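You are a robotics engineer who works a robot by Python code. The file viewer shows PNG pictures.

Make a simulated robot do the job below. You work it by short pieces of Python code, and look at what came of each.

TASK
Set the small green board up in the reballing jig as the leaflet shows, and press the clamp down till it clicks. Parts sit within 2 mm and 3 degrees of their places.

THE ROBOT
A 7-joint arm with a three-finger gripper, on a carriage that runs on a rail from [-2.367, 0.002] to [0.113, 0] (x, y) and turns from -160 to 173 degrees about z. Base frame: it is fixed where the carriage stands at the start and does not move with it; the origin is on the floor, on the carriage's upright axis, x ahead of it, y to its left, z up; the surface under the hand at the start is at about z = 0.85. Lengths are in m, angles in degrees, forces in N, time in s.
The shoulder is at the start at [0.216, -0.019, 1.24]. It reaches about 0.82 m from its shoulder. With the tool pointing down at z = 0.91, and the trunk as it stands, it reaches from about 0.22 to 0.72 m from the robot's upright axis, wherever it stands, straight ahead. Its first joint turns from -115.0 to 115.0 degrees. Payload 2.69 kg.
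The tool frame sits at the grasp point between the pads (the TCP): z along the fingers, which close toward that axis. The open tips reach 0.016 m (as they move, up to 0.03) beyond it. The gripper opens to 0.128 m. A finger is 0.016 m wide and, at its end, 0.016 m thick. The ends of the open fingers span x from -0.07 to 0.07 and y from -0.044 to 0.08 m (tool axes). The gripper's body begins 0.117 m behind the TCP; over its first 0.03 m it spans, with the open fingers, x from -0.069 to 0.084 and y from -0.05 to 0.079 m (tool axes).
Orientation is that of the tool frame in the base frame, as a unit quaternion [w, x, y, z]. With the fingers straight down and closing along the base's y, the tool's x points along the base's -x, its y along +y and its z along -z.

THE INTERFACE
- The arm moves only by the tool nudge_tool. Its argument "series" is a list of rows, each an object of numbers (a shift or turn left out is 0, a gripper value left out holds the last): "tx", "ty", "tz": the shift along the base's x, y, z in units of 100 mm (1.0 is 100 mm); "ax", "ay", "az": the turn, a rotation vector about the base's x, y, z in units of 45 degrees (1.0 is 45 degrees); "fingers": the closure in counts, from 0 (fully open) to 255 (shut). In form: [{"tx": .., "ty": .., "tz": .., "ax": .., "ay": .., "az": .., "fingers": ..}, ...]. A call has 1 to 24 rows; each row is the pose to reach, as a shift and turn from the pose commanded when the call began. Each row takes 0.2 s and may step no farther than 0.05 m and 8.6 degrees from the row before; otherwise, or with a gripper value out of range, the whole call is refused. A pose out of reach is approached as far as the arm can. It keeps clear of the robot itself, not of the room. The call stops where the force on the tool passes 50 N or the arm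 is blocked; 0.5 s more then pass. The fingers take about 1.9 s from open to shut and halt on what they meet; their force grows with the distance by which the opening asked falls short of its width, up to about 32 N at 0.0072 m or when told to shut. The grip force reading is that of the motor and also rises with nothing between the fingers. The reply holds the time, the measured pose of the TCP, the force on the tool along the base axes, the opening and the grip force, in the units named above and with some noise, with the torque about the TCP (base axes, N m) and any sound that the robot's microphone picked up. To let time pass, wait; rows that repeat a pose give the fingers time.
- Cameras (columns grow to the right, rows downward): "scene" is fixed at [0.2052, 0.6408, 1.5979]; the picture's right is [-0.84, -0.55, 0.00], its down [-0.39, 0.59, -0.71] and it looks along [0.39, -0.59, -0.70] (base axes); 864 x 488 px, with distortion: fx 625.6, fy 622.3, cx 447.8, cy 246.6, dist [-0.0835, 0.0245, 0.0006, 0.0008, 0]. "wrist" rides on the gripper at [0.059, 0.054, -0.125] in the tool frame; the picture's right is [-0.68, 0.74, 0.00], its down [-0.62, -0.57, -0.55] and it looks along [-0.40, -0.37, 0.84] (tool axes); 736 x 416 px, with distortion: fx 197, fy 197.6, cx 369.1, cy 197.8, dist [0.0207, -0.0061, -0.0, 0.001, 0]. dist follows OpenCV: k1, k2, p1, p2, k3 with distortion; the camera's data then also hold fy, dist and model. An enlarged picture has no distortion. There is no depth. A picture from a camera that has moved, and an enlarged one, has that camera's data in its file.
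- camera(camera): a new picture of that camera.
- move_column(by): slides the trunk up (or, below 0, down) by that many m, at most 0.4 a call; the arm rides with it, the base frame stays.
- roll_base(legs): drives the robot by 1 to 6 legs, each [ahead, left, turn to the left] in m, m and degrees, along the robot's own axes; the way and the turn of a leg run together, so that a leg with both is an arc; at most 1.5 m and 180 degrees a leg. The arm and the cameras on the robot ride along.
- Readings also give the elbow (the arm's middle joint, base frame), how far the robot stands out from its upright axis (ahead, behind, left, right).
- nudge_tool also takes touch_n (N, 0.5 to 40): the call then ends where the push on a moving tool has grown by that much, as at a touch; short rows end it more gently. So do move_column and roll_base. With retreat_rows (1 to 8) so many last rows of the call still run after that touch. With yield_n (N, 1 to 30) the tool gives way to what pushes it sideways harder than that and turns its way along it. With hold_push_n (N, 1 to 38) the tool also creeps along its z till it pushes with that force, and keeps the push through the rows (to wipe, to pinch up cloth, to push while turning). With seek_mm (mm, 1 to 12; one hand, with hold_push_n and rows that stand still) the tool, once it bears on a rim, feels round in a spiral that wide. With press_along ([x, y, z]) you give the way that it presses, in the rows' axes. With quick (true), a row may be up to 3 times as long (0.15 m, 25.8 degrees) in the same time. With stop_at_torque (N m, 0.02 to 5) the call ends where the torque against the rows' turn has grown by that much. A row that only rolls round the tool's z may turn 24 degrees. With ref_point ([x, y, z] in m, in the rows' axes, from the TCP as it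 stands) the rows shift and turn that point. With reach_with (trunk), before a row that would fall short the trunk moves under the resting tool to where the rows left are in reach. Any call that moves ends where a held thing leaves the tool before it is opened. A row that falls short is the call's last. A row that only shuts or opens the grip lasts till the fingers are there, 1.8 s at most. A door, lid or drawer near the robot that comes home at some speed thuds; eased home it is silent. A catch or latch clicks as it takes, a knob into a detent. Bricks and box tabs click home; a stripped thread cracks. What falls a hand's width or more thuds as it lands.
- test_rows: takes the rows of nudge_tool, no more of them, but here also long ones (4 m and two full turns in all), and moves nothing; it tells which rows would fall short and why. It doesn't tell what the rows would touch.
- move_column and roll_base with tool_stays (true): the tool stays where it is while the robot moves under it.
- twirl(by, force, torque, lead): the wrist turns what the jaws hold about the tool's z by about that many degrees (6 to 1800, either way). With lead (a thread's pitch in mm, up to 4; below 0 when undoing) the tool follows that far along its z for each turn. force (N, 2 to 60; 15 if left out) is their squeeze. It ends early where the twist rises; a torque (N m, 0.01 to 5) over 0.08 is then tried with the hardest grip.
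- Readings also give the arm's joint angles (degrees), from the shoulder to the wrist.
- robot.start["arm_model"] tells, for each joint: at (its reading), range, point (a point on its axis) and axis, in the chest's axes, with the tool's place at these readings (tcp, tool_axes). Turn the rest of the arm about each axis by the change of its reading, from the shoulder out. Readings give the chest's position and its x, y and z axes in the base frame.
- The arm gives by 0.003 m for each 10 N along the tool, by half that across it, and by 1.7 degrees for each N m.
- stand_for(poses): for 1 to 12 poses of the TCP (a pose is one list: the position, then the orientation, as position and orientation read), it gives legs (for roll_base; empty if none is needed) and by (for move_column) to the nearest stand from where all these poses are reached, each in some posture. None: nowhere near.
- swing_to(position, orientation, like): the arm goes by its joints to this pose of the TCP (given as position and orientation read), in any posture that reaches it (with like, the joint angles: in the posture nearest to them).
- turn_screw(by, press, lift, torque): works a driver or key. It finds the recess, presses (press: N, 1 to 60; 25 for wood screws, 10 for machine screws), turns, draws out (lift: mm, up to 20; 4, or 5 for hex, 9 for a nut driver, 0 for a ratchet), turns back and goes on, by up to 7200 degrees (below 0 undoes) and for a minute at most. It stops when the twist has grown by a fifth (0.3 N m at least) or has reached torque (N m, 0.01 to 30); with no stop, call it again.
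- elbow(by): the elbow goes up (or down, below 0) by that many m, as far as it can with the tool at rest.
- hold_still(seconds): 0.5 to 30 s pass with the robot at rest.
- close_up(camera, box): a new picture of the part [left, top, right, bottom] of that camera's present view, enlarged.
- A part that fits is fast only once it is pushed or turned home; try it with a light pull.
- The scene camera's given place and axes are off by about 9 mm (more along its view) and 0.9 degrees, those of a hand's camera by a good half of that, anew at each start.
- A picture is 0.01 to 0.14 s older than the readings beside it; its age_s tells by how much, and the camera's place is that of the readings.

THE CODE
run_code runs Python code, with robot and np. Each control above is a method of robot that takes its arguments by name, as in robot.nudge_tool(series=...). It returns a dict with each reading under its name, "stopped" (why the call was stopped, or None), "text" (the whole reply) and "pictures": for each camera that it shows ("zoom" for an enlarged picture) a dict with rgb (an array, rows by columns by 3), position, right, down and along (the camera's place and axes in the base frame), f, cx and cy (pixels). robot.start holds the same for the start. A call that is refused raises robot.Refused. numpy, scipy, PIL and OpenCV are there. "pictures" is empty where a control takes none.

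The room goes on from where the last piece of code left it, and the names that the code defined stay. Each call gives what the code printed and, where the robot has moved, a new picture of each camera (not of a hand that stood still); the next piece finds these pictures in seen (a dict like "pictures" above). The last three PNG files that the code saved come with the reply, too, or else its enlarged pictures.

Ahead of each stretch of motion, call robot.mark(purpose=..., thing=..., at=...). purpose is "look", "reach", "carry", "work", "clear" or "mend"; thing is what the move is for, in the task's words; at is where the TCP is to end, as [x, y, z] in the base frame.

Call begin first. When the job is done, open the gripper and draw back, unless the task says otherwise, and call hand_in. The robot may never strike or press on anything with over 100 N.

Request:
begin()

```text
The code runs in /workdir/runs/start0.
time_s: 0.0
position: [0.5766, 0.1341, 1.1599]
orientation: [0.001, -0.001, 1.0, 0.001]
ft_force: [0.2, 0.1, -0.9]
moment: [-0.01, -0.01, 0.01]
width: 0.1279
grasp_force: 0.1
joint angles: [6.9, -29.8, 27.4, 86.0, -22.2, 78.6, 0.7]
elbow: [0.3661, 0.0464, 1.4948]
trunk travel left (down, up): [-0.877, 0.113]
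robot x, y, heading: [0.0016, 0.0027, 0.1]
stands out: [0.657, 2.577, 0.222, 0.219]
chest position: [0.0002, -0.0004, 1.2596]
chest axes: [[1.0, 0.0, 0.0], [0.0, 1.0, 0.0], [0.0, 0.0, 1.0]]
at 0 s; pictures: scene, wrist
```

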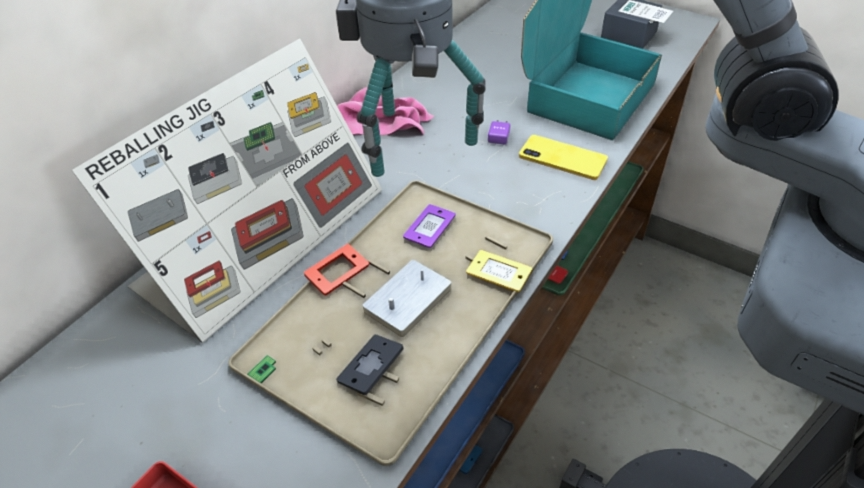

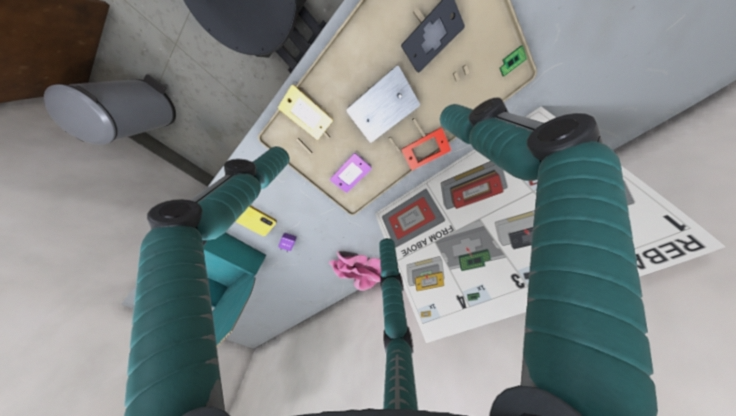

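```python
from PIL import Image
print(robot.start.keys())
print(robot.start['arm_model'])
def save(p,name): Image.fromarray(p['rgb']).save(name)
def zoom(cam,box,name):
    r=robot.close_up(camera=cam,box=box)
    p=r['pictures']['zoom']; save(p,name); return p
z1=zoom('scene',[60,30,400,350],'z1.png')
print({k:v for k,v in z1.items() if k!='rgb'}, z1['rgb'].shape)
z2=zoom('scene',[90,110,250,250],'z2.png')
z3=zoom('scene',[205,50,365,190],'z3.png')
```

```text
dict_keys(['stopped', 'text', 'time_s', 'position', 'orientation', 'ft_force', 'moment', 'width', 'grasp_force', 'joint angles', 'elbow', 'trunk travel left (down, up)', 'robot x, y, heading', 'stands out', 'chest position', 'chest axes', 'pictures', 'arm_model'])
{'at': [6.88, -29.79, 27.44, 86.03, -22.24, 78.6, 0.66], 'range': [[-112.0, 112.0], [-135.0, 135.0], [-18.0, 155.0], [2.0, 147.0], [-164.0, 164.0], [-164.0, 164.0], [-172.0, 172.0]], 'point': [[0.06, 0.0, -0.1], [0.2159, -0.0188, -0.02], [0.2159, -0.0188, 0.0], [0.3665, 0.0449, 0.2387], [0.4424, 0.0769, 0.2412], [0.5763, 0.1335, 0.1781], [0.5763, 0.1336, 0.1081]], 'axis': [[0.0, 0.0, -1.0], [0.0, 0.0, -1.0], [-0.3893, 0.9211, 0.0], [-0.3893, 0.9211, 0.0], [0.8449, 0.3571, -0.3982], [-0.0096, 0.8661, -0.4998], [0.0, 0.0004, -1.0]], 'slides': [False, False, False, False, False, False, False], 'tcp': [0.5763, 0.1336, -0.1019], 'tool_axes': [[-1.0, 0.0003, 0.0], [0.0003, 1.0, 0.0004], [0.0, 0.0004, -1.0]]}
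{'position': array([0.2052, 0.6408, 1.5979]), 'right': array([-0.8372, -0.5469,  0.    ]), 'down': array([-0.3856,  0.5901, -0.7093]), 'along': array([ 0.3879, -0.5938, -0.7049]), 'f': 909.9, 'cx': 688.2, 'cy': 330.1, 'age_s': 0.024} (486, 864, 3)
at 0 s; pictures: z1.png, z2.png, z3.png
```

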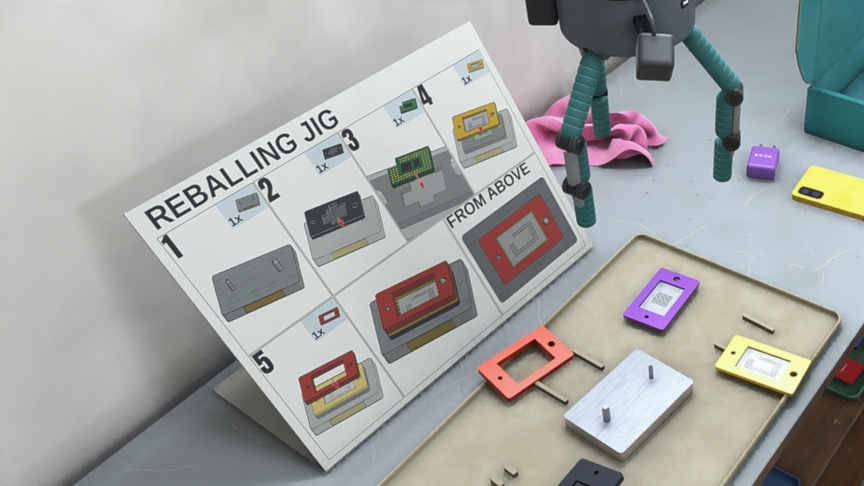

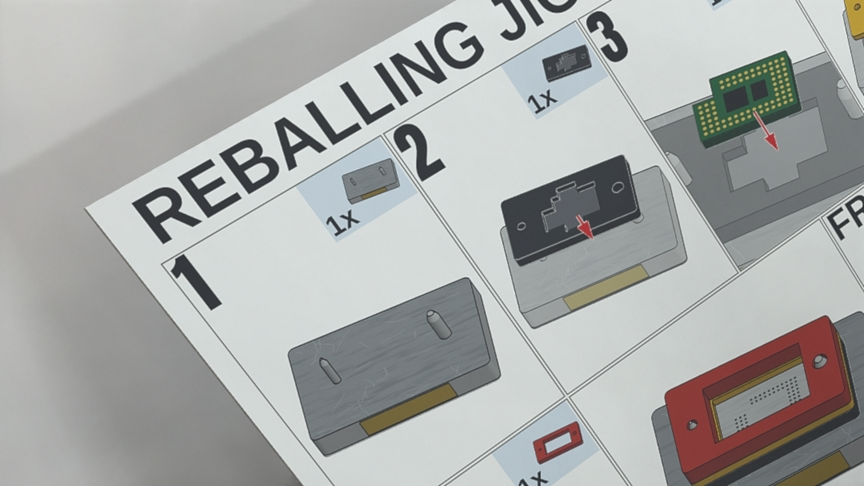

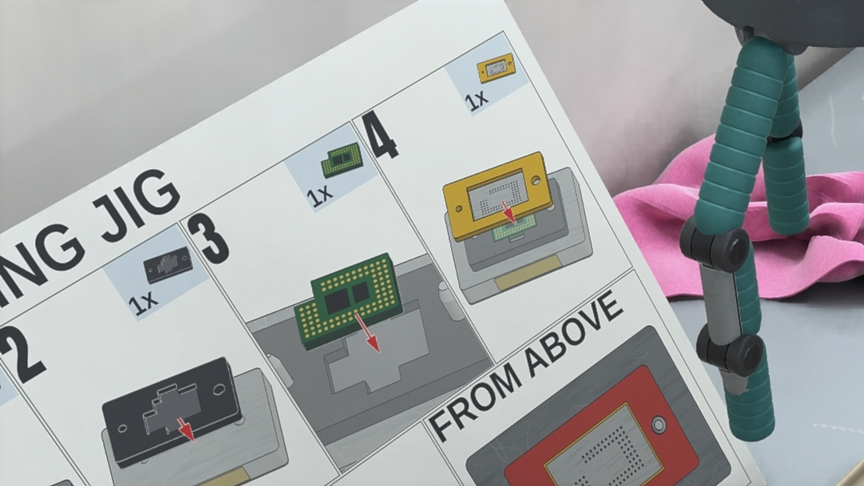

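```python
z1=zoom('scene',[160,190,320,320],'z1.png')
z2=zoom('scene',[275,135,385,230],'z2.png')
z3=zoom('scene',[170,110,314,200],'z3.png')
```

```text
at 0 s; pictures: z1.png, z2.png, z3.png
```

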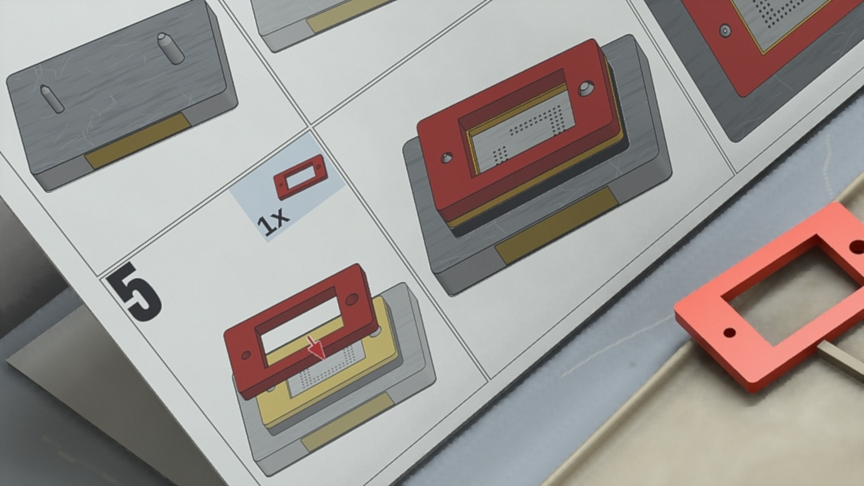

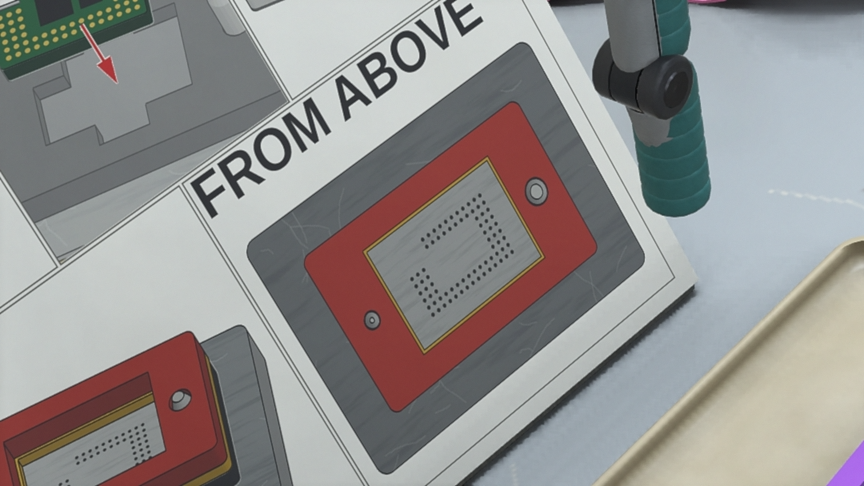

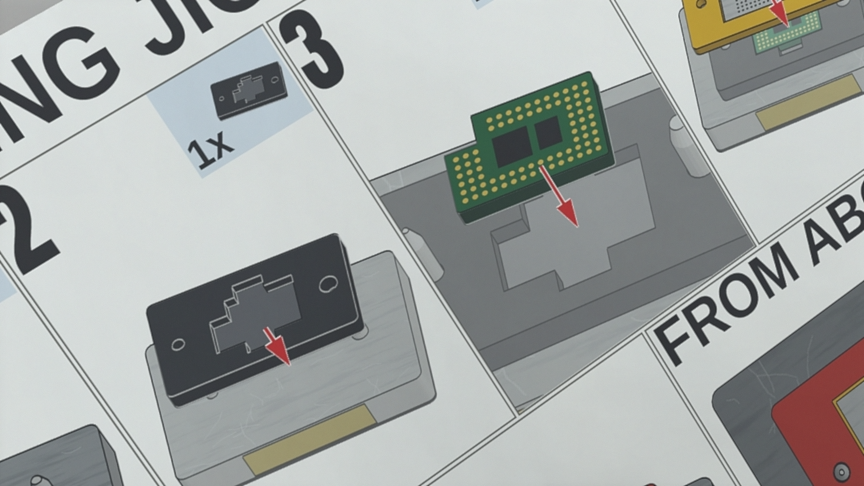

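```python
zt=zoom('scene',[220,170,560,470],'z1.png')
zb=zoom('scene',[335,255,479,336],'z2.png')
zk=zoom('scene',[300,328,444,409],'z3.png')
```

```text
at 0 s; pictures: z1.png, z2.png, z3.png
```

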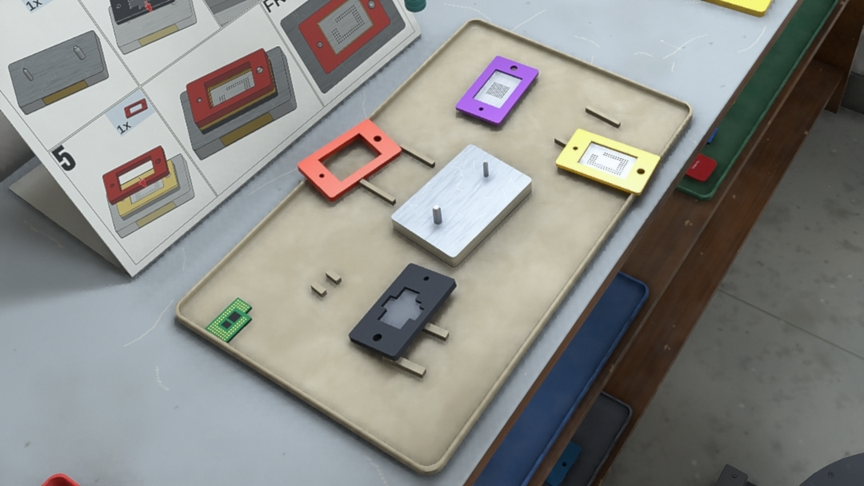

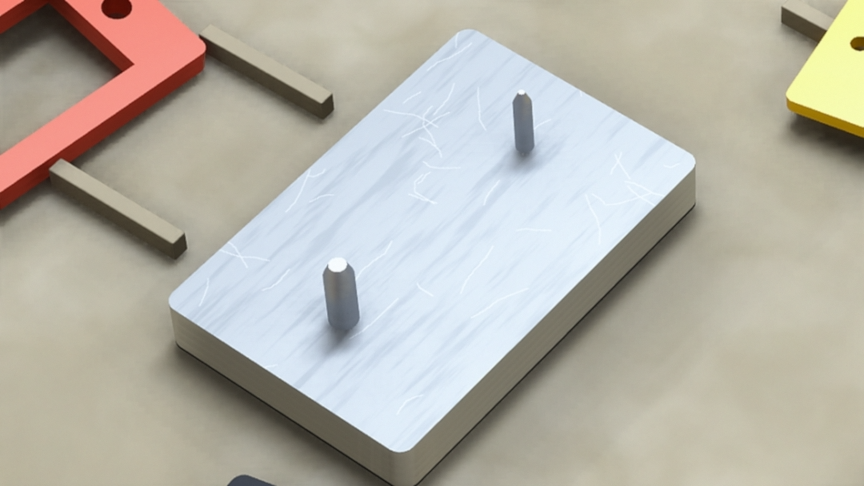

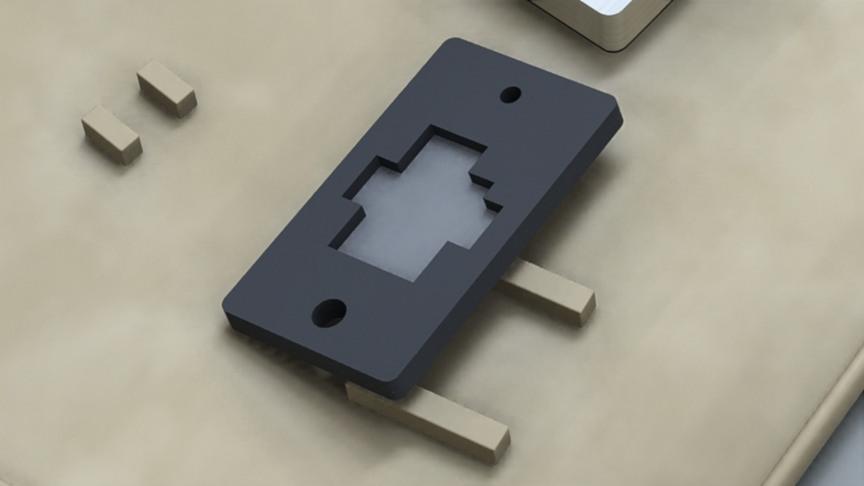

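```python
zg=zoom('scene',[215,320,359,401],'z1.png')
zr=zoom('scene',[275,230,419,311],'z2.png')
zy=zoom('scene',[425,225,569,306],'z3.png')
```

```text
at 0 s; pictures: z1.png, z2.png, z3.png
```

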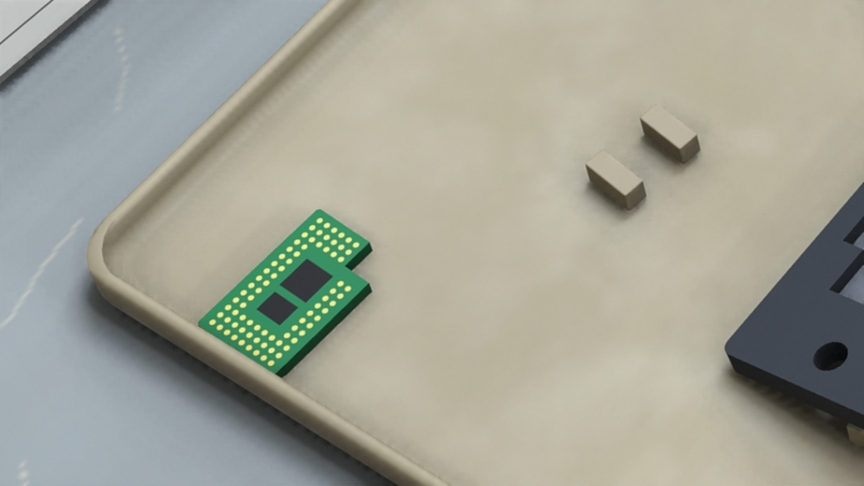

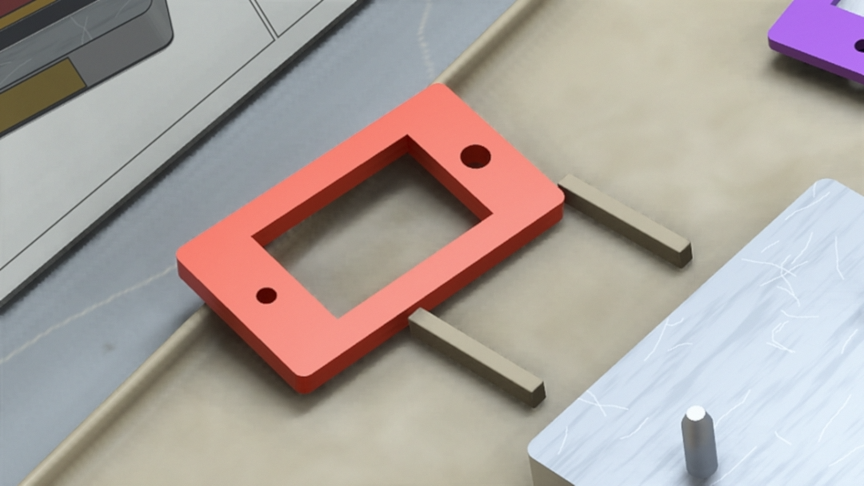

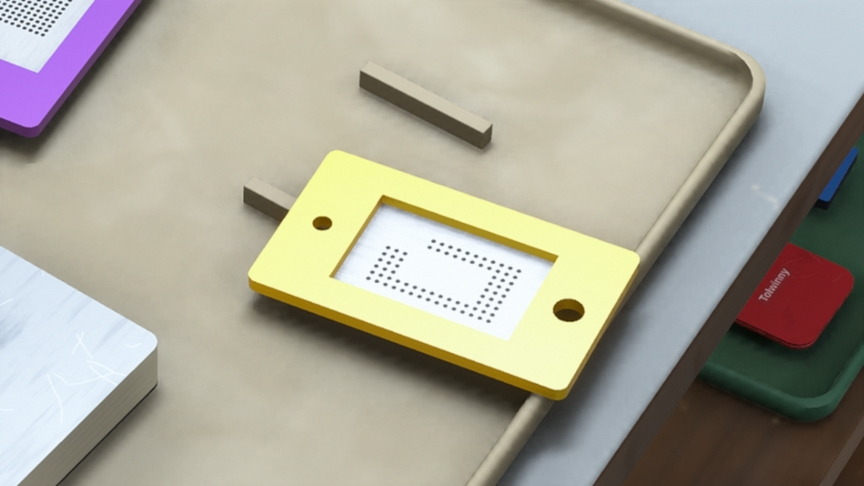

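```python
wb=zoom('wrist',[322,62,456,146],'z1.png')
wk=zoom('wrist',[372,0,495,72],'z2.png')
wg=zoom('wrist',[440,28,563,97],'z3.png')
for p in (wb,wk,wg,robot.start['pictures']['wrist'],robot.start['pictures']['scene']): print({k:v for k,v in p.items() if k!='rgb'}, p['rgb'].shape)
```

```text
{'position': array([0.5187, 0.1891, 1.2834]), 'right': array([0.6763, 0.7365, 0.    ]), 'down': array([ 0.6163, -0.5659,  0.5476]), 'along': array([ 0.4033, -0.3703, -0.8367]), 'f': 988.9, 'cx': 269.4, 'cy': 673.7, 'age_s': 0.027} (416, 736, 3)
{'position': array([0.5187, 0.1891, 1.2834]), 'right': array([0.6763, 0.7365, 0.    ]), 'down': array([ 0.6163, -0.5659,  0.5476]), 'along': array([ 0.4033, -0.3703, -0.8367]), 'f': 1159.3, 'cx': -4.8, 'cy': 1143.9, 'age_s': 0.027} (416, 736, 3)
{'position': array([0.5187, 0.1891, 1.2834]), 'right': array([0.6763, 0.7365, 0.    ]), 'down': array([ 0.6163, -0.5659,  0.5476]), 'along': array([ 0.4033, -0.3703, -0.8367]), 'f': 1200.3, 'cx': -424.4, 'cy': 1017.3, 'age_s': 0.027} (416, 736, 3)
{'position': array([0.5187, 0.1891, 1.2834]), 'right': array([0.6763, 0.7365, 0.    ]), 'down': array([ 0.6163, -0.5659,  0.5476]), 'along': array([ 0.4033, -0.3703, -0.8367]), 'f': 197.0, 'cx': 369.1, 'cy': 197.8, 'fy': 197.6, 'dist': array([ 0.0207, -0.0061, -0.    ,  0.001 ,  0.    ]), 'model': 'radial', 'age_s': 0.027} (416, 736, 3)
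{'position': array([0.2052, 0.6408, 1.5979]), 'right': array([-0.8372, -0.5469,  0.    ]), 'down': array([-0.3856,  0.5901, -0.7093]), 'along': array([ 0.3879, -0.5938, -0.7049]), 'f': 625.6, 'cx': 447.8, 'cy': 246.6, 'fy': 622.3, 'dist': array([-0.0835,  0.0245,  0.0006,  0.0008,  0.    ]), 'model': 'radial', 'age_s': 0.024} (488, 864, 3)
at 0 s; pictures: z1.png, z2.png, z3.png
```

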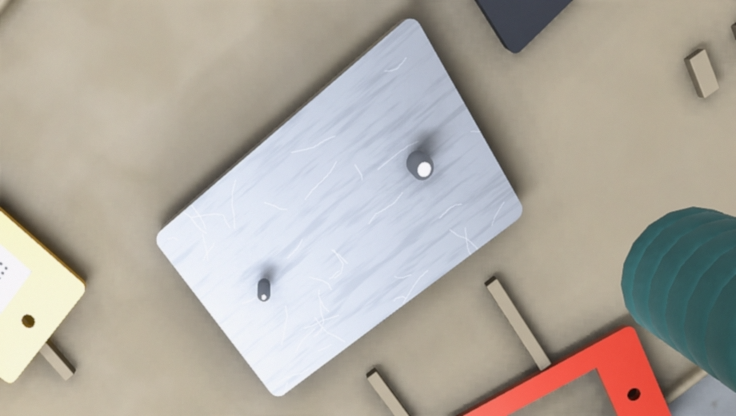

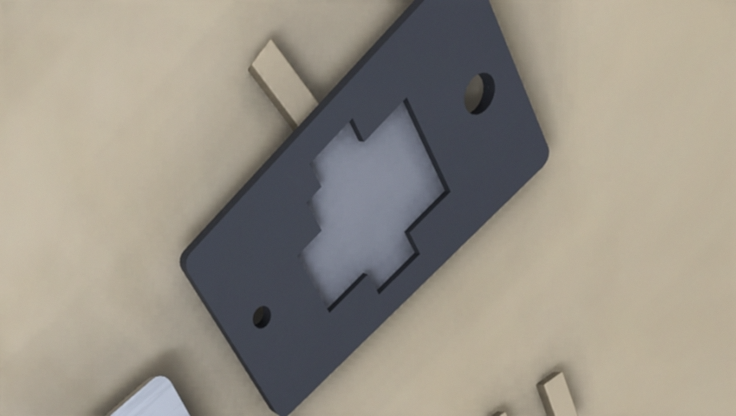

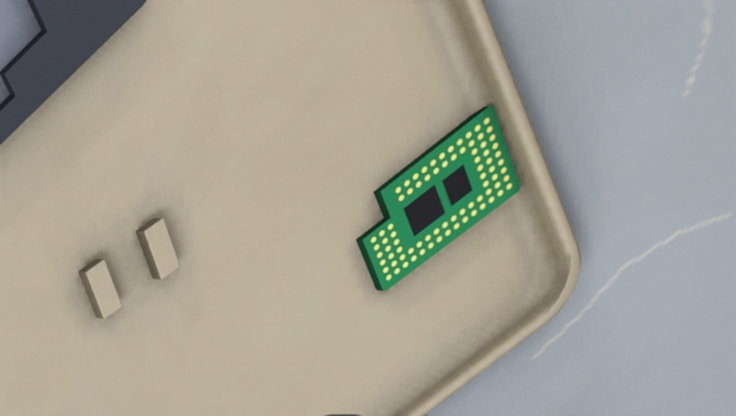

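```python
wr=zoom('wrist',[365,110,488,179],'z1.png')
wy=zoom('wrist',[245,80,368,156],'z2.png')
wt=zoom('wrist',[240,0,560,220],'z3.png')
```

```text
at 0 s; pictures: z1.png, z2.png, z3.png
```

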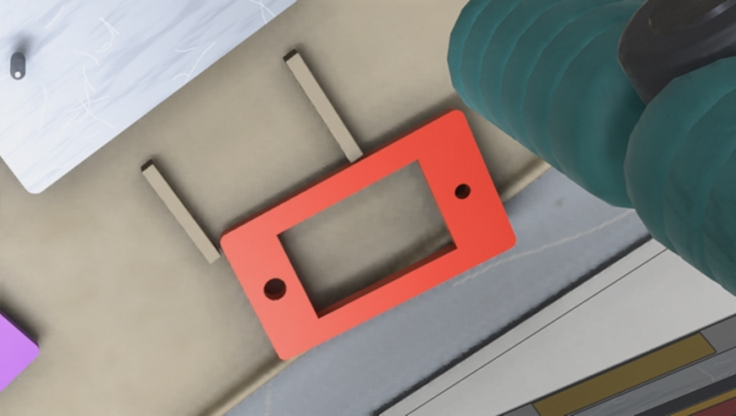

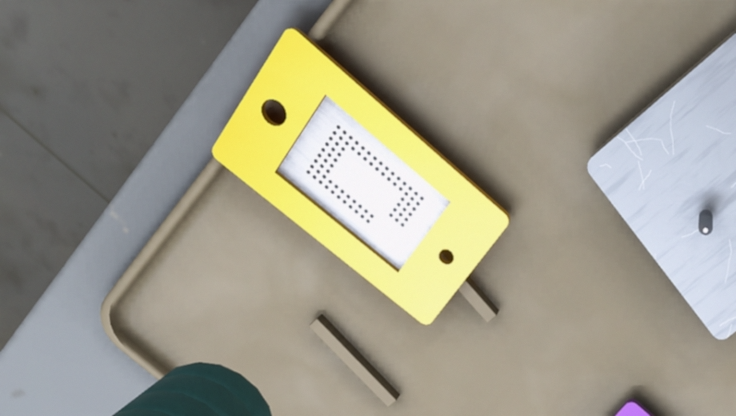

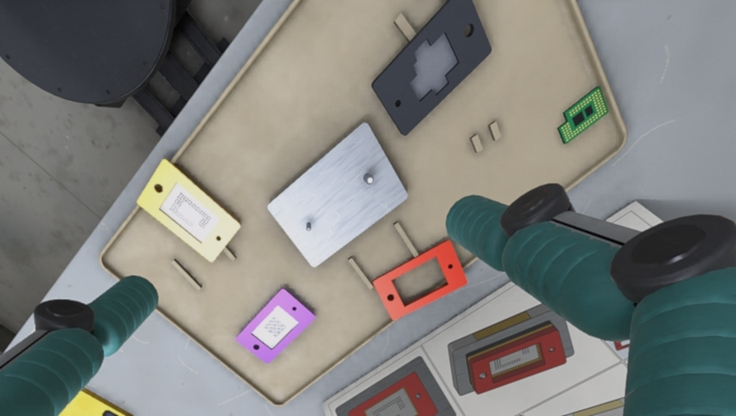

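```python
import cv2
from scipy.optimize import least_squares
from scipy.spatial.transform import Rotation as Rot
np.set_printoptions(precision=4,suppress=True,linewidth=160)
def ray(p,uv):
    d=p['right']*(uv[0]-p['cx'])/p['f']+p['down']*(uv[1]-p['cy'])/p['f']+p['along']
    return np.array(p['position']),d/np.linalg.norm(d)
def tri(obs):
    A=np.zeros((3,3));b=np.zeros(3);rs=[]
    for p,uv in obs:
        o,d=ray(p,uv);M=np.eye(3)-np.outer(d,d);A+=M;b+=M@o;rs.append((o,M))
    X=np.linalg.solve(A,b)
    return X,[np.linalg.norm(M@(X-o)) for o,M in rs]
def onz(p,uv,z):
    o,d=ray(p,uv);return o+d*(z-o[2])/d[2]
F={
'pinB':[(zb,(337.5,264.5)),(wb,(425,169.5))],
'pinS':[(zb,(522,93)),(wb,(263.5,297))],
'kB':[(zk,(329,313)),(wk,(479.5,93))],
'kS':[(zk,(510.5,94.5)),(wk,(261.5,317))],
'rB':[(zr,(475.5,156.5)),(wr,(274.5,289.5))],
'rS':[(zr,(266.5,295.5)),(wr,(462.5,191.5))],
'r1':[(zr,(408,134)),(wr,(317.5,318))],
'r2':[(zr,(493,213)),(wr,(277,234))],
'r3':[(zr,(336,318)),(wr,(418.5,159))],
'r4':[(zr,(251,237)),(wr,(457.5,246.5))],
'yB':[(zy,(569,310)),(wy,(273.5,112))],
'yS':[(zy,(322,223)),(wy,(446,257))],
'y1':[(zy,(383,194.5)),(wy,(399,271))],
'y2':[(zy,(558,256)),(wy,(275.5,172))],
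'y3':[(zy,(508,340)),(wy,(326,94.5))],
'y4':[(zy,(330,276)),(wy,(450.5,202))],
'g1':[(zg,(319.5,209)),(wg,(382,291))],
'g2':[(zg,(371.5,243)),(wg,(362,238))],
'g3':[(zg,(371.5,285)),(wg,(380,190))],
'g4':[(zg,(198,324)),(wg,(520,188))],
}
for k,o in F.items():
    X,e=tri(o);print(k,X,np.array(e)*1000)
```

```text
pinB [0.5849 0.2016 0.9198] [2.8786 2.8786]
pinS [0.5771 0.1361 0.9259] [2.5846 2.5846]
kB [0.5583 0.3233 0.8896] [2.2579 2.2579]
kS [0.5587 0.2547 0.8933] [2.4468 2.4468]
rB [0.6956 0.1493 0.8988] [5.223 5.223]
rS [0.7116 0.2146 0.8946] [5.0381 5.0381]
r1 [0.7138 0.1542 0.9007] [5.6071 5.6071]
r2 [0.6805 0.1613 0.8969] [4.8681 4.8681]
r3 [0.6928 0.2099 0.8935] [4.8849 4.8849]
r4 [0.7259 0.2034 0.8975] [5.4407 5.4407]
yB [0.4599 0.0556 0.9081] [1.2927 1.2927]
yS [0.5258 0.063  0.9094] [0.4439 0.4439]
y1 [0.5175 0.048  0.9113] [0.3531 0.3531]
y2 [0.4707 0.0418 0.9093] [1.3556 1.3556]
y3 [0.468  0.0716 0.9071] [1.0055 1.0055]
y4 [0.5154 0.0768 0.9079] [0.1358 0.1358]
g1 [0.691  0.3531 0.8772] [3.6169 3.6169]
g2 [0.6737 0.3537 0.878 ] [3.2089 3.2089]
g3 [0.666  0.3621 0.8775] [2.9221 2.9221]
g4 [0.6927 0.3917 0.8763] [3.0922 3.0922]
at 0 s; pictures: none, as the robot has not moved
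```

```python
zf=zoom('scene',[290,0,560,190],'z1.png')
wf=zoom('wrist',[100,80,640,416],'z2.png')
zp=zoom('scene',[360,185,504,266],'z3.png')
r=robot.camera(camera='wrist');print(r['text']);print(r.keys())
```

```text
taken
dict_keys(['stopped', 'text', 'taken', 'pictures'])
at 0 s; pictures: z1.png, z2.png, z3.png
```

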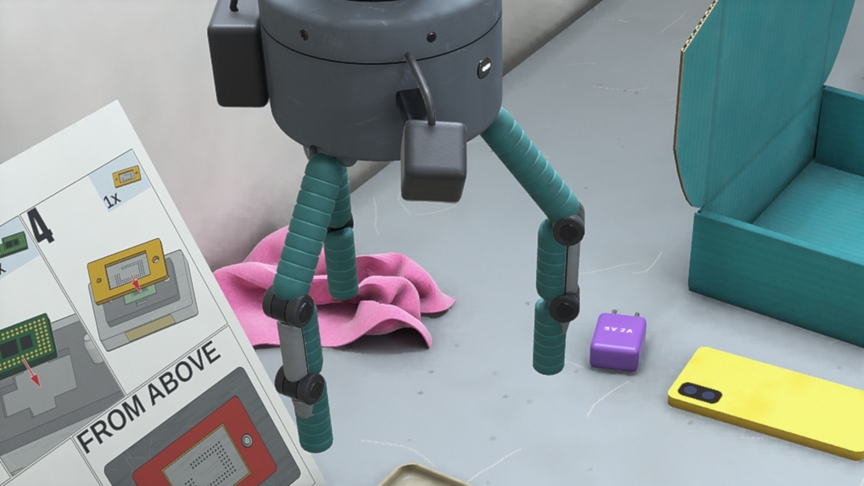

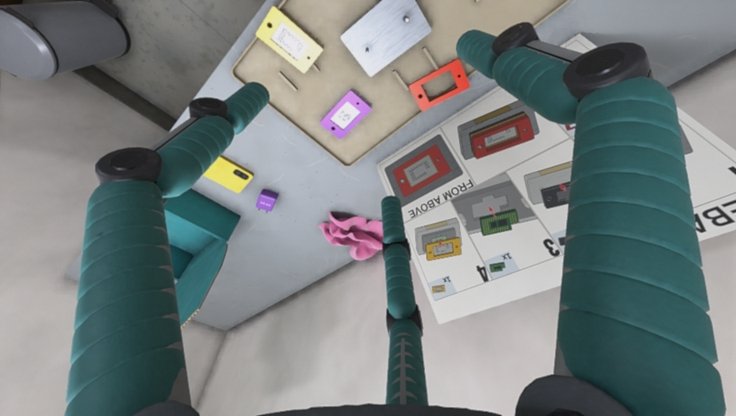

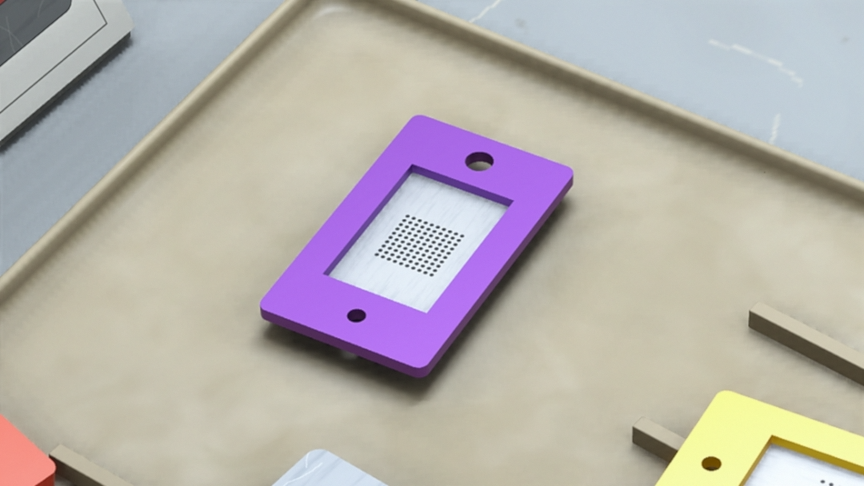

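```python
def Rnom(p):
    M=np.array([p['right'],p['down'],p['along']],float).T
    U,_,Vt=np.linalg.svd(M);return U@Vt
def rv(v): return cv2.Rodrigues(np.asarray(v,float))[0]
def Rz(a):
    c,s=np.cos(a),np.sin(a);return np.array([[c,-s,0],[s,c,0],[0,0,1.]])
def ctype(p): return 'scene' if p['rgb'].shape[1]==864 else 'wrist'
P={'scene':np.zeros(6),'wrist':np.zeros(6),'fs':np.zeros(2)}
def campose(p,P):
    if '_R' not in p: p['_R']=Rnom(p)
    d=P[ctype(p)];R=p['_R']
    Rc,o=R@rv(d[3:]),np.array(p['position'])+R@d[:3]
    k=p.get('stop')
    if k is not None and k in P and ctype(p)=='wrist':
        e=P[k];Rc=rv(e[3:])@Rc;o=o+e[:3]
    return Rc,o
def foc(p,P): return p['f']*(1+P['fs'][0 if ctype(p)=='scene' else 1])
def proj(p,X,P):
    R,o=campose(p,P);Y=(np.atleast_2d(X)-o)@R;f=foc(p,P)
    return np.c_[p['cx']+f*Y[:,0]/Y[:,2],p['cy']+f*Y[:,1]/Y[:,2]]
def ray(p,uv):
    R,o=campose(p,P);f=foc(p,P);d=R@np.array([(uv[0]-p['cx'])/f,(uv[1]-p['cy'])/f,1]);return o,d/np.linalg.norm(d)
F.update({
'ra1':[(zr,(691.5,245)),(wr,(140,170))],
'ra2':[(zr,(680,254)),(wr,(152,163))],
'rb1':[(zr,(545,384)),(wr,(284,59))],
'rb2':[(zr,(532,393)),(wr,(297,52))],
'sa1':[(zg,(640,118)),(wg,(121,310))],
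'sa2':[(zg,(697,132)),(wg,(85,268))],
'sb1':[(zg,(585,163)),(wg,(179,270))],
'sb2':[(zg,(643,180)),(wg,(145,226))],
'ya1':[(zy,(360,72)),(wy,(398,396))],
'ya2':[(zy,(492,125)),(wy,(309,325))],
'ka1':[(zk,(595,291)),(wk,(252,65))],
'ka2':[(zk,(580,310)),(wk,(272,39))],
'b1':[(zb,(469,29)),(wb,(278,396))],
'b2':[(zb,(696,160)),(wb,(157,239))],
'b3':[(zb,(402,452)),(wb,(410,18))],
'b4':[(zb,(169,301)),(wb,(523,210))],
})
keys=list(F)
X0=np.array([tri(F[k])[0] for k in keys])
def res(x):
    Q={'scene':x[:6],'wrist':x[6:12],'fs':np.zeros(2)};X=x[12:].reshape(-1,3);r=[]
    for k,Xk in zip(keys,X):
        for p,uv in F[k]: r+=list((proj(p,Xk,Q)[0]-uv)/(3 if k[0]=='b' else 1.))
    r+=list(x[:3]/0.007)+list(x[3:6]/np.radians(.6))+list(x[6:9]/0.004)+list(x[9:12]/np.radians(.35))
    D=dict(zip(keys,X))
    zs=np.array([D[k][2] for k in 'ra1 ra2 rb1 rb2 sa1 sa2 sb1 sb2 ya1 ya2 ka1 ka2'.split()]);r+=list((zs-zs.mean())/0.0005)
    zs=np.array([D[k][2] for k in 'b1 b2 b3 b4'.split()]);r+=list((zs-zs.mean())/0.0005)
    return np.array(r)
s=least_squares(res,np.r_[np.zeros(12),X0.ravel()],loss='soft_l1',x_scale=0.001)
P['scene']=s.x[:6].copy();P['wrist']=s.x[6:12].copy()
print(s.x[:3],np.degrees(s.x[3:6]),s.x[6:9],np.degrees(s.x[9:12]))
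D=dict(zip(keys,s.x[12:].reshape(-1,3)))
for i,k in enumerate(keys): print(k,D[k],s.fun[4*i:4*i+4].round(1))
```

```text
[0.0021 0.0003 0.0006] [-0.8382  0.1714  0.9467] [ 0.0007  0.0002 -0.0001] [-0.3949 -0.0232 -0.1647]
pinB [0.5882 0.199  0.8969] [-0.5 -0.1 -0.8 -0.2]
pinS [0.5817 0.1282 0.8964] [-0.3 -0.  -0.4 -0.1]
kB [0.5597 0.3257 0.8728] [0.3 0.1 0.3 0.1]
kS [0.5605 0.2549 0.8728] [0.2 0.  0.2 0.1]
rB [0.7044 0.1429 0.8731] [-0.1 -0.  -0.1 -0.1]
rS [0.7178 0.2125 0.8757] [-0.1 -0.1 -0.2 -0.1]
r1 [0.7225 0.1485 0.8768] [0. 0. 0. 0.]
r2 [0.6885 0.1558 0.8717] [-0.1 -0.  -0.1 -0.1]
r3 [0.6991 0.2074 0.8732] [0.1 0.  0.1 0.1]
r4 [0.7324 0.2008 0.8787] [0.1 0.  0.1 0.1]
yB [0.4578 0.042  0.8736] [ 0.3 -0.2  0.5 -0.1]
yS [0.5287 0.0475 0.8715] [ 0.3 -0.1  0.4 -0. ]
y1 [0.5199 0.0307 0.8722] [-0.5  0.2 -0.8  0.1]
y2 [0.4694 0.0262 0.8729] [ 0.2 -0.1  0.3 -0.1]
y3 [0.4665 0.0594 0.8733] [-0.2  0.1 -0.2  0. ]
y4 [0.5172 0.0634 0.8721] [-0.4  0.1 -0.6  0. ]
g1 [0.6947 0.3551 0.8639] [0.4 0.2 0.4 0.3]
g2 [0.6771 0.3558 0.8643] [-0.3 -0.2 -0.4 -0.3]
g3 [0.6692 0.3644 0.8639] [-0.7 -0.3 -0.9 -0.6]
g4 [0.696  0.3942 0.8642] [-0. -0. -0. -0.]
ra1 [0.6394 0.1339 0.8671] [ 0.6 -0.2  1.1 -0. ]
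ra2 [0.6401 0.1383 0.8673] [ 0.1 -0.   0.2  0. ]
rb1 [0.6431 0.1927 0.8671] [ 0.5 -0.1  0.8  0.1]
rb2 [0.644  0.197  0.8673] [0.2 0.1 0.2 0.1]
sa1 [0.6452 0.2944 0.8666] [-0.4 -1.2 -0.3 -1.1]
sa2 [0.629  0.2913 0.8679] [1.  1.6 0.8 2.2]
sb1 [0.6476 0.3119 0.8668] [-0.2 -0.8 -0.1 -0.7]
sb2 [0.631  0.3092 0.8681] [0.4 1.3 0.3 1.1]
ya1 [ 0.5505 -0.0103  0.8675] [-0.4  0.9 -1.1  0.8]
ya2 [ 0.5097 -0.0123  0.8672] [ 0.3 -0.4  0.6 -0.4]
ka1 [0.5142 0.2858 0.8668] [-0.1 -0.4 -0.  -0.3]
ka2 [0.5137 0.2923 0.8677] [-0.1  0.5 -0.2  0.3]
b1 [0.6175 0.1023 0.8766] [-0.4 -0.  -0.7 -0.2]
b2 [0.5416 0.1093 0.8766] [-0.2 -0.1 -0.3 -0.2]
b3 [0.5518 0.2247 0.8765] [ 0.3 -0.2  0.5 -0.1]
b4 [0.6278 0.2181 0.8766] [-0.2  0.3 -0.3  0.2]
at 0 s; pictures: none, as the robot has not moved
```

```python
src=r'''
from scipy.ndimage import map_coordinates, gaussian_filter
def seg(a,b,step=0.002,m=0.0008):
    a=np.array(a,float);b=np.array(b,float);L=np.linalg.norm(b-a)
    return a,b
def line(a,b,n,m=0.08):
    a=np.array(a,float);b=np.array(b,float);t=np.linspace(m,1-m,n)[:,None]
    return a+(b-a)*t,np.tile((b-a)/np.linalg.norm(b-a),(n,1))
def arc(c,r,a0,a1,n):
    a=np.radians(a0+(a1-a0)*(np.arange(n)+.5)/n)
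    return np.array(c)+r*np.c_[np.cos(a),np.sin(a),0*a],np.sign(a1-a0)*np.c_[-np.sin(a),np.cos(a),0*a]
def rrect(L,W,r,z,n=(16,9)):
    a,b=L/2,W/2
    return [line((-a+r,-b,z),(a-r,-b,z),n[0],.02),arc((a-r,-b+r,z),r,-90,0,3),line((a,-b+r,z),(a,b-r,z),n[1],.02),arc((a-r,b-r,z),r,0,90,3),
      line((a-r,b,z),(-a+r,b,z),n[0],.02),arc((-a+r,b-r,z),r,90,180,3),line((-a,b-r,z),(-a,-b+r,z),n[1],.02),arc((-a+r,-b+r,z),r,180,270,3)]
def poly(pts,z,ns,m=.2):
    return [line((*pts[i],z),(*pts[(i+1)%len(pts)],z),ns[i],m if ns[i]<5 else .1) for i in range(len(pts))]
def cat(es,kind,depth):
    X=np.vstack([e[0] for e in es]);T=np.vstack([e[1] for e in es])
    return X,T,np.full(len(X),kind),np.full(len(X),depth)
# loops run with the material on the left. kind 0: top edge, 1: bottom edge, 2: flat mark
def model(name,P):
    d=P['d_'+name];out=[]
    if name in('holder','stencil','clamp','purple'):
        L,W,r,T,s,rB,rS=d[:7]
        out.append(cat(rrect(L,W,r,0),0,T));out.append(cat(rrect(L,W,r,-T),1,T))
        out.append(cat([arc((s/2,0,0),rB,360,0,20),arc((-s/2,0,0),rS,360,0,16)],0,T))
        if name!='holder':
            l,w=d[7:9]/2
            out.append(cat(poly([(-l,-w),(-l,w),(l,w),(l,-w)],0,[7,10,7,10]),0,T if name=='clamp' else T*.7))
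        else:
            x0,x1,y0,y1,xn,yn,ra,rb,ry0,ry1=d[7:17]
            pts=[(x0,y0),(x0,yn),(xn,yn),(xn,y1),(ra,y1),(ra,ry1),(rb,ry1),(rb,y1),(x1,y1),(x1,y0),(rb,y0),(rb,ry0),(ra,ry0),(ra,y0)]
            out.append(cat(poly(pts,0,[6,3,3,2,2,5,2,5,9,5,2,5,2,5],.3),0,0.0035))
    elif name=='base':
        L,W,r,s,H,tB,tS=d[:7]
        out.append(cat(rrect(L,W,r,0,(20,14)),0,0.014))
        out.append(cat([arc((s/2,0,H),tB,0,360,14),arc((-s/2,0,H),tS,0,360,10)],2,0))
    elif name=='board':
        L,W,xn,yn,T=d[:5];a,b=L/2,W/2
        pts=[(-a,-b),(a,-b),(a,b),(xn,b),(xn,yn),(-a,yn)]
        out.append(cat(poly(pts,0,[16,10,12,4,4,7]),0,T));out.append(cat(poly(pts,-T,[16,10,12,4,4,7]),1,T))
        for c in (d[5:9],d[9:13]):
            out.append(cat(poly([(c[0],c[2]),(c[1],c[2]),(c[1],c[3]),(c[0],c[3])],0,[4,4,4,4]),2,0))
    return [np.concatenate([o[i] for o in out]) for i in range(4)]
def pose(v): return rv([v[3],v[4],0])@Rz(v[5]),v[:3]
def world(name,key,P):
    X,T,K,Dp=model(name,P);R,t=pose(P[key]);return X@R.T+t,T@R.T,K,Dp,R[:,2]
def findedges(p,name,key,P,w=4,thr=4):
    X,T,K,Dp,up=world(name,key,P)
    uv=proj(p,X,P);t=proj(p,X+T*1e-4,P)-uv;t/=np.linalg.norm(t,axis=1)[:,None];n=np.c_[-t[:,1],t[:,0]]
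    R,o=campose(p,P);outw=np.cross(T,up);facing=((o-X)*outw).sum(1)>0
    sgn=np.where(K==1,1,-1)[:,None]
    sep=np.abs(((proj(p,X+sgn*up*Dp[:,None],P)-uv)*n).sum(1))
    H,W=p['rgb'].shape[:2]
    ok=(uv[:,0]>w+2)&(uv[:,0]<W-w-3)&(uv[:,1]>w+2)&(uv[:,1]<H-w-3)&(((X-o)@R[:,2])>0)
    ok&=(K==2)|((K==0)&(~facing|(sep>4.5)))|((K==1)&facing&(sep>4.5))
    if '_im' not in p:
        p['_im']=[gaussian_filter(p['rgb'][...,c].astype(float),.7) for c in range(3)]
        hsv=cv2.cvtColor(p['rgb'],cv2.COLOR_RGB2HSV)
        m=((hsv[...,0]>84)&(hsv[...,0]<100)&(hsv[...,1]>80)).astype(np.uint8)
        m=cv2.morphologyEx(m,cv2.MORPH_OPEN,np.ones((5,5),np.uint8))
        p['_mask']=cv2.dilate(m,np.ones((13,13),np.uint8))>0
    idx=[];E=[];N=[]
    for i in np.where(ok)[0]:
        if p['_mask'][int(uv[i,1]),int(uv[i,0])]: continue
        ww=w if (K[i]==2 or not facing[i]) else min(w,sep[i]*.6)
        s=np.arange(-ww-.5,ww+.51,.25)
        pts=uv[i]+s[:,None,None]*n[i]+np.array([-1,0,1.])[None,:,None]*t[i]
        pr=np.array([map_coordinates(c,[pts[...,1],pts[...,0]],order=1).mean(1) for c in p['_im']])
        g=np.linalg.norm(pr[:,4:]-pr[:,:-4],axis=0);j=g.argmax()
        if j==0 or j==len(g)-1 or g[j]<thr: continue
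        lo,hi=max(j-5,0),min(j+6,len(g));wt=np.clip(g[lo:hi]-.6*g[j],0,None)
        sj=(s[2:-2][lo:hi]*wt).sum()/wt.sum()
        idx.append(i);E.append(uv[i]+sj*n[i]);N.append(n[i])
    return np.array(idx,int),np.array(E).reshape(-1,2),np.array(N).reshape(-1,2)
def fit(obs,free,prior=None,ws=(6,3,2),verbose=True):
    for w in ws:
        M=[(p,n,k)+findedges(p,n,k,P,w) for p,n,k in obs];M=[m for m in M if len(m[3])]
        sz=np.cumsum([0]+[len(P[k]) for k in free]);x0=np.concatenate([P[k] for k in free])
        def un(x):
            Q=dict(P)
            for i,k in enumerate(free):Q[k]=x[sz[i]:sz[i+1]]
            return Q
        def rs(x,parts=False):
            Q=un(x);c={};r=[]
            for p,n,k,idx,E,N in M:
                if k not in c:c[k]=world(n,k,Q)[0]
                r.append(((proj(p,c[k][idx],Q)-E)*N).sum(1)/0.4)
            if parts:return r
            r=np.concatenate(r);r=np.sign(r)*np.sqrt(np.log1p(r*r))
            return np.concatenate([r,(x-x0)/0.05]+([np.array(prior(Q))] if prior else []))
        s=least_squares(rs,x0,x_scale='jac',max_nfev=25,method='trf')
        P.update({k:v.copy() for k,v in un(s.x).items()})
    if verbose:
        for m,r in zip(M,rs(s.x,True)):print(ctype(m[0]),m[0].get('stop'),m[2],len(r),'med px %.2f'%(np.median(abs(r))*.4),'inl %.2f'%np.mean(abs(r)<2))
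    C=np.linalg.inv(s.jac.T@s.jac);sd=np.sqrt(np.diag(C))
    return {k:sd[sz[i]:sz[i+1]] for i,k in enumerate(free)}
def overlay(p,items,name,sc=2,extra=None):
    im=cv2.resize(p['rgb'],None,fx=sc,fy=sc,interpolation=cv2.INTER_CUBIC)
    for n,k in items:
        X,T,K,_,_=world(n,k,P);uv=(proj(p,X,P)+.5)*sc-.5
        for q,kk in zip(uv,K): cv2.circle(im,(int(round(q[0])),int(round(q[1]))),2 if kk!=1 else 1,(255,0,255) if kk!=1 else (0,255,255),-1)
    if extra is not None:
        for q in (proj(p,extra,P)+.5)*sc-.5: cv2.circle(im,(int(round(q[0])),int(round(q[1]))),1,(255,128,0),-1)
    if name: Image.fromarray(im).save(name)
    return im
def show(k):
    v=P[k];print(k,(v[:3]*1000).round(2),np.degrees(v[3:]).round(2))
'''
exec(src)
def frompts(B,S,others=None):
    c=(B+S)/2;a=np.arctan2(*(B-S)[[1,0]]);t=[0,0]
    if others is not None:
        A=np.array([B,S]+others);n=np.linalg.svd(A-A.mean(0))[2][2];n*=np.sign(n[2]);t=[-n[1],n[0]]
    return np.r_[c,t,a]
P['holder0']=frompts(D['kB'],D['kS'])
P['stencil0']=frompts(D['yB'],D['yS'],[D['y%d'%i] for i in (1,2,3,4)])
P['clamp0']=frompts(D['rB'],D['rS'],[D['r%d'%i] for i in (1,2,3,4)])
P['base0']=frompts(D['pinB'],D['pinS']);P['base0'][2]=0.8766
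def loc(p,uv,key,z=0):
    R,t=pose(P[key]);o,d=ray(p,uv);o=R.T@(o-t);d=R.T@d;return o+d*(z-o[2])/d[2]
print('pocket');
for uv in [(431,124),(488,147),(470,171),(495,183),(484,197),(504,207),(471,250),(448,241),(415,283),(328,246),(360,205),(342,197),(377,155),(398,164),(335,172),(540,67),(505,237),(305,347)]: print(uv,loc(zk,uv,'holder0')*1000)
print('st')
for uv in [(290,215),(480,199),(603,322),(400,336),(383,194.5),(508,340),(585,310),(332,223)]: print(uv,loc(zy,uv,'stencil0')*1000)
print('cl')
for uv in [(305,167),(505,141),(435,291),(237,319),(408,134),(336,318)]: print(uv,loc(zr,uv,'clamp0')*1000)
P['board0']=frompts(D['g4'],D['g1']);P['board0'][:3]+=Rz(P['board0'][5])@[0,0.013,0]
for uv in [(382,291),(362,238),(390,218),(380,190),(494,104),(520,188),(404,208),(436,185),(446,214),(415,237),(443,182),(466,165),(473,188),(451,205)]: print(uv,loc(wg,uv,'board0')*1000)
wp=zoom('wrist',[290,138,413,207],'z1.png')
wk2=zoom('wrist',[390,0,513,69],'z2.png')
mos0=[robot.close_up(camera='wrist',box=[x,y,x+184,y+104])['pictures']['zoom'] for x in (0,138,276,414,552) for y in (0,78,156,234,312)]
```

```text
pocket
(431, 124) [-18.6045 -11.2545   0.    ]
(488, 147) [-20.3413   4.232    0.    ]
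(470, 171) [-12.6324   4.596    0.    ]
(495, 183) [-12.9682  11.6124   0.    ]
(484, 197) [-8.4601 11.7002  0.    ]
(504, 207) [-8.6467 17.3323  0.    ]
(471, 250) [ 4.9007 17.7     0.    ]
(448, 241) [ 5.6991 11.6891  0.    ]
(415, 283) [18.7964 11.9468  0.    ]
(328, 246) [ 21.2828 -11.2972   0.    ]
(360, 205) [  8.4388 -11.8065   0.    ]
(342, 197) [  8.8641 -16.7694   0.    ]
(377, 155) [ -4.8339 -16.8997   0.    ]
(398, 164) [ -5.38   -11.1131   0.    ]
(335, 172) [  4.1575 -22.4613   0.    ]
(540, 67) [-45.6498   1.3377   0.    ]
(505, 237) [-2.0716 22.36    0.    ]
(305, 347) [45.3519  0.7499  0.    ]
st
(290, 215) [-44.4658  -1.336   -0.    ]
(480, 199) [-1.6361 26.4722  0.    ]
(603, 322) [44.9413  0.0962  0.    ]
(400, 336) [  0.1276 -27.6063   0.    ]
(383, 194.5) [-25.5382  16.5267   0.    ]
(508, 340) [ 25.5637 -16.5116   0.    ]
(585, 310) [39.1447  1.9041  0.    ]
(332, 223) [-33.1585   0.9652   0.    ]
cl
(305, 167) [-1.0026 26.5027  0.    ]
(505, 141) [44.91   -1.3115  0.    ]
(435, 291) [ -1.9928 -27.1977   0.    ]
(237, 319) [-45.7401  -0.804    0.    ]
(408, 134) [26.8656 17.425   0.    ]
(336, 318) [-26.6806 -17.1117   0.    ]
(382, 291) [-19.729  -12.7571   0.    ]
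(362, 238) [-19.3023   4.3564   0.    ]
(390, 218) [-11.2968   3.9323   0.    ]
(380, 190) [-11.0412  12.5261   0.    ]
(494, 104) [20.3209 11.676   0.    ]
(520, 188) [ 19.6871 -13.0894   0.    ]
(404, 208) [-7.3401  3.7228  0.    ]
(436, 185) [1.6024 3.284  0.    ]
(446, 214) [ 1.3995 -5.6376  0.    ]
(415, 237) [-7.4224 -5.4634  0.    ]
(443, 182) [ 3.3727  2.7019 -0.    ]
(466, 165) [9.7226 2.5071 0.    ]
(473, 188) [ 9.4308 -4.3319  0.    ]
(451, 205) [ 3.243  -4.3675  0.    ]
at 0 s; pictures: z1.png, z2.png
```

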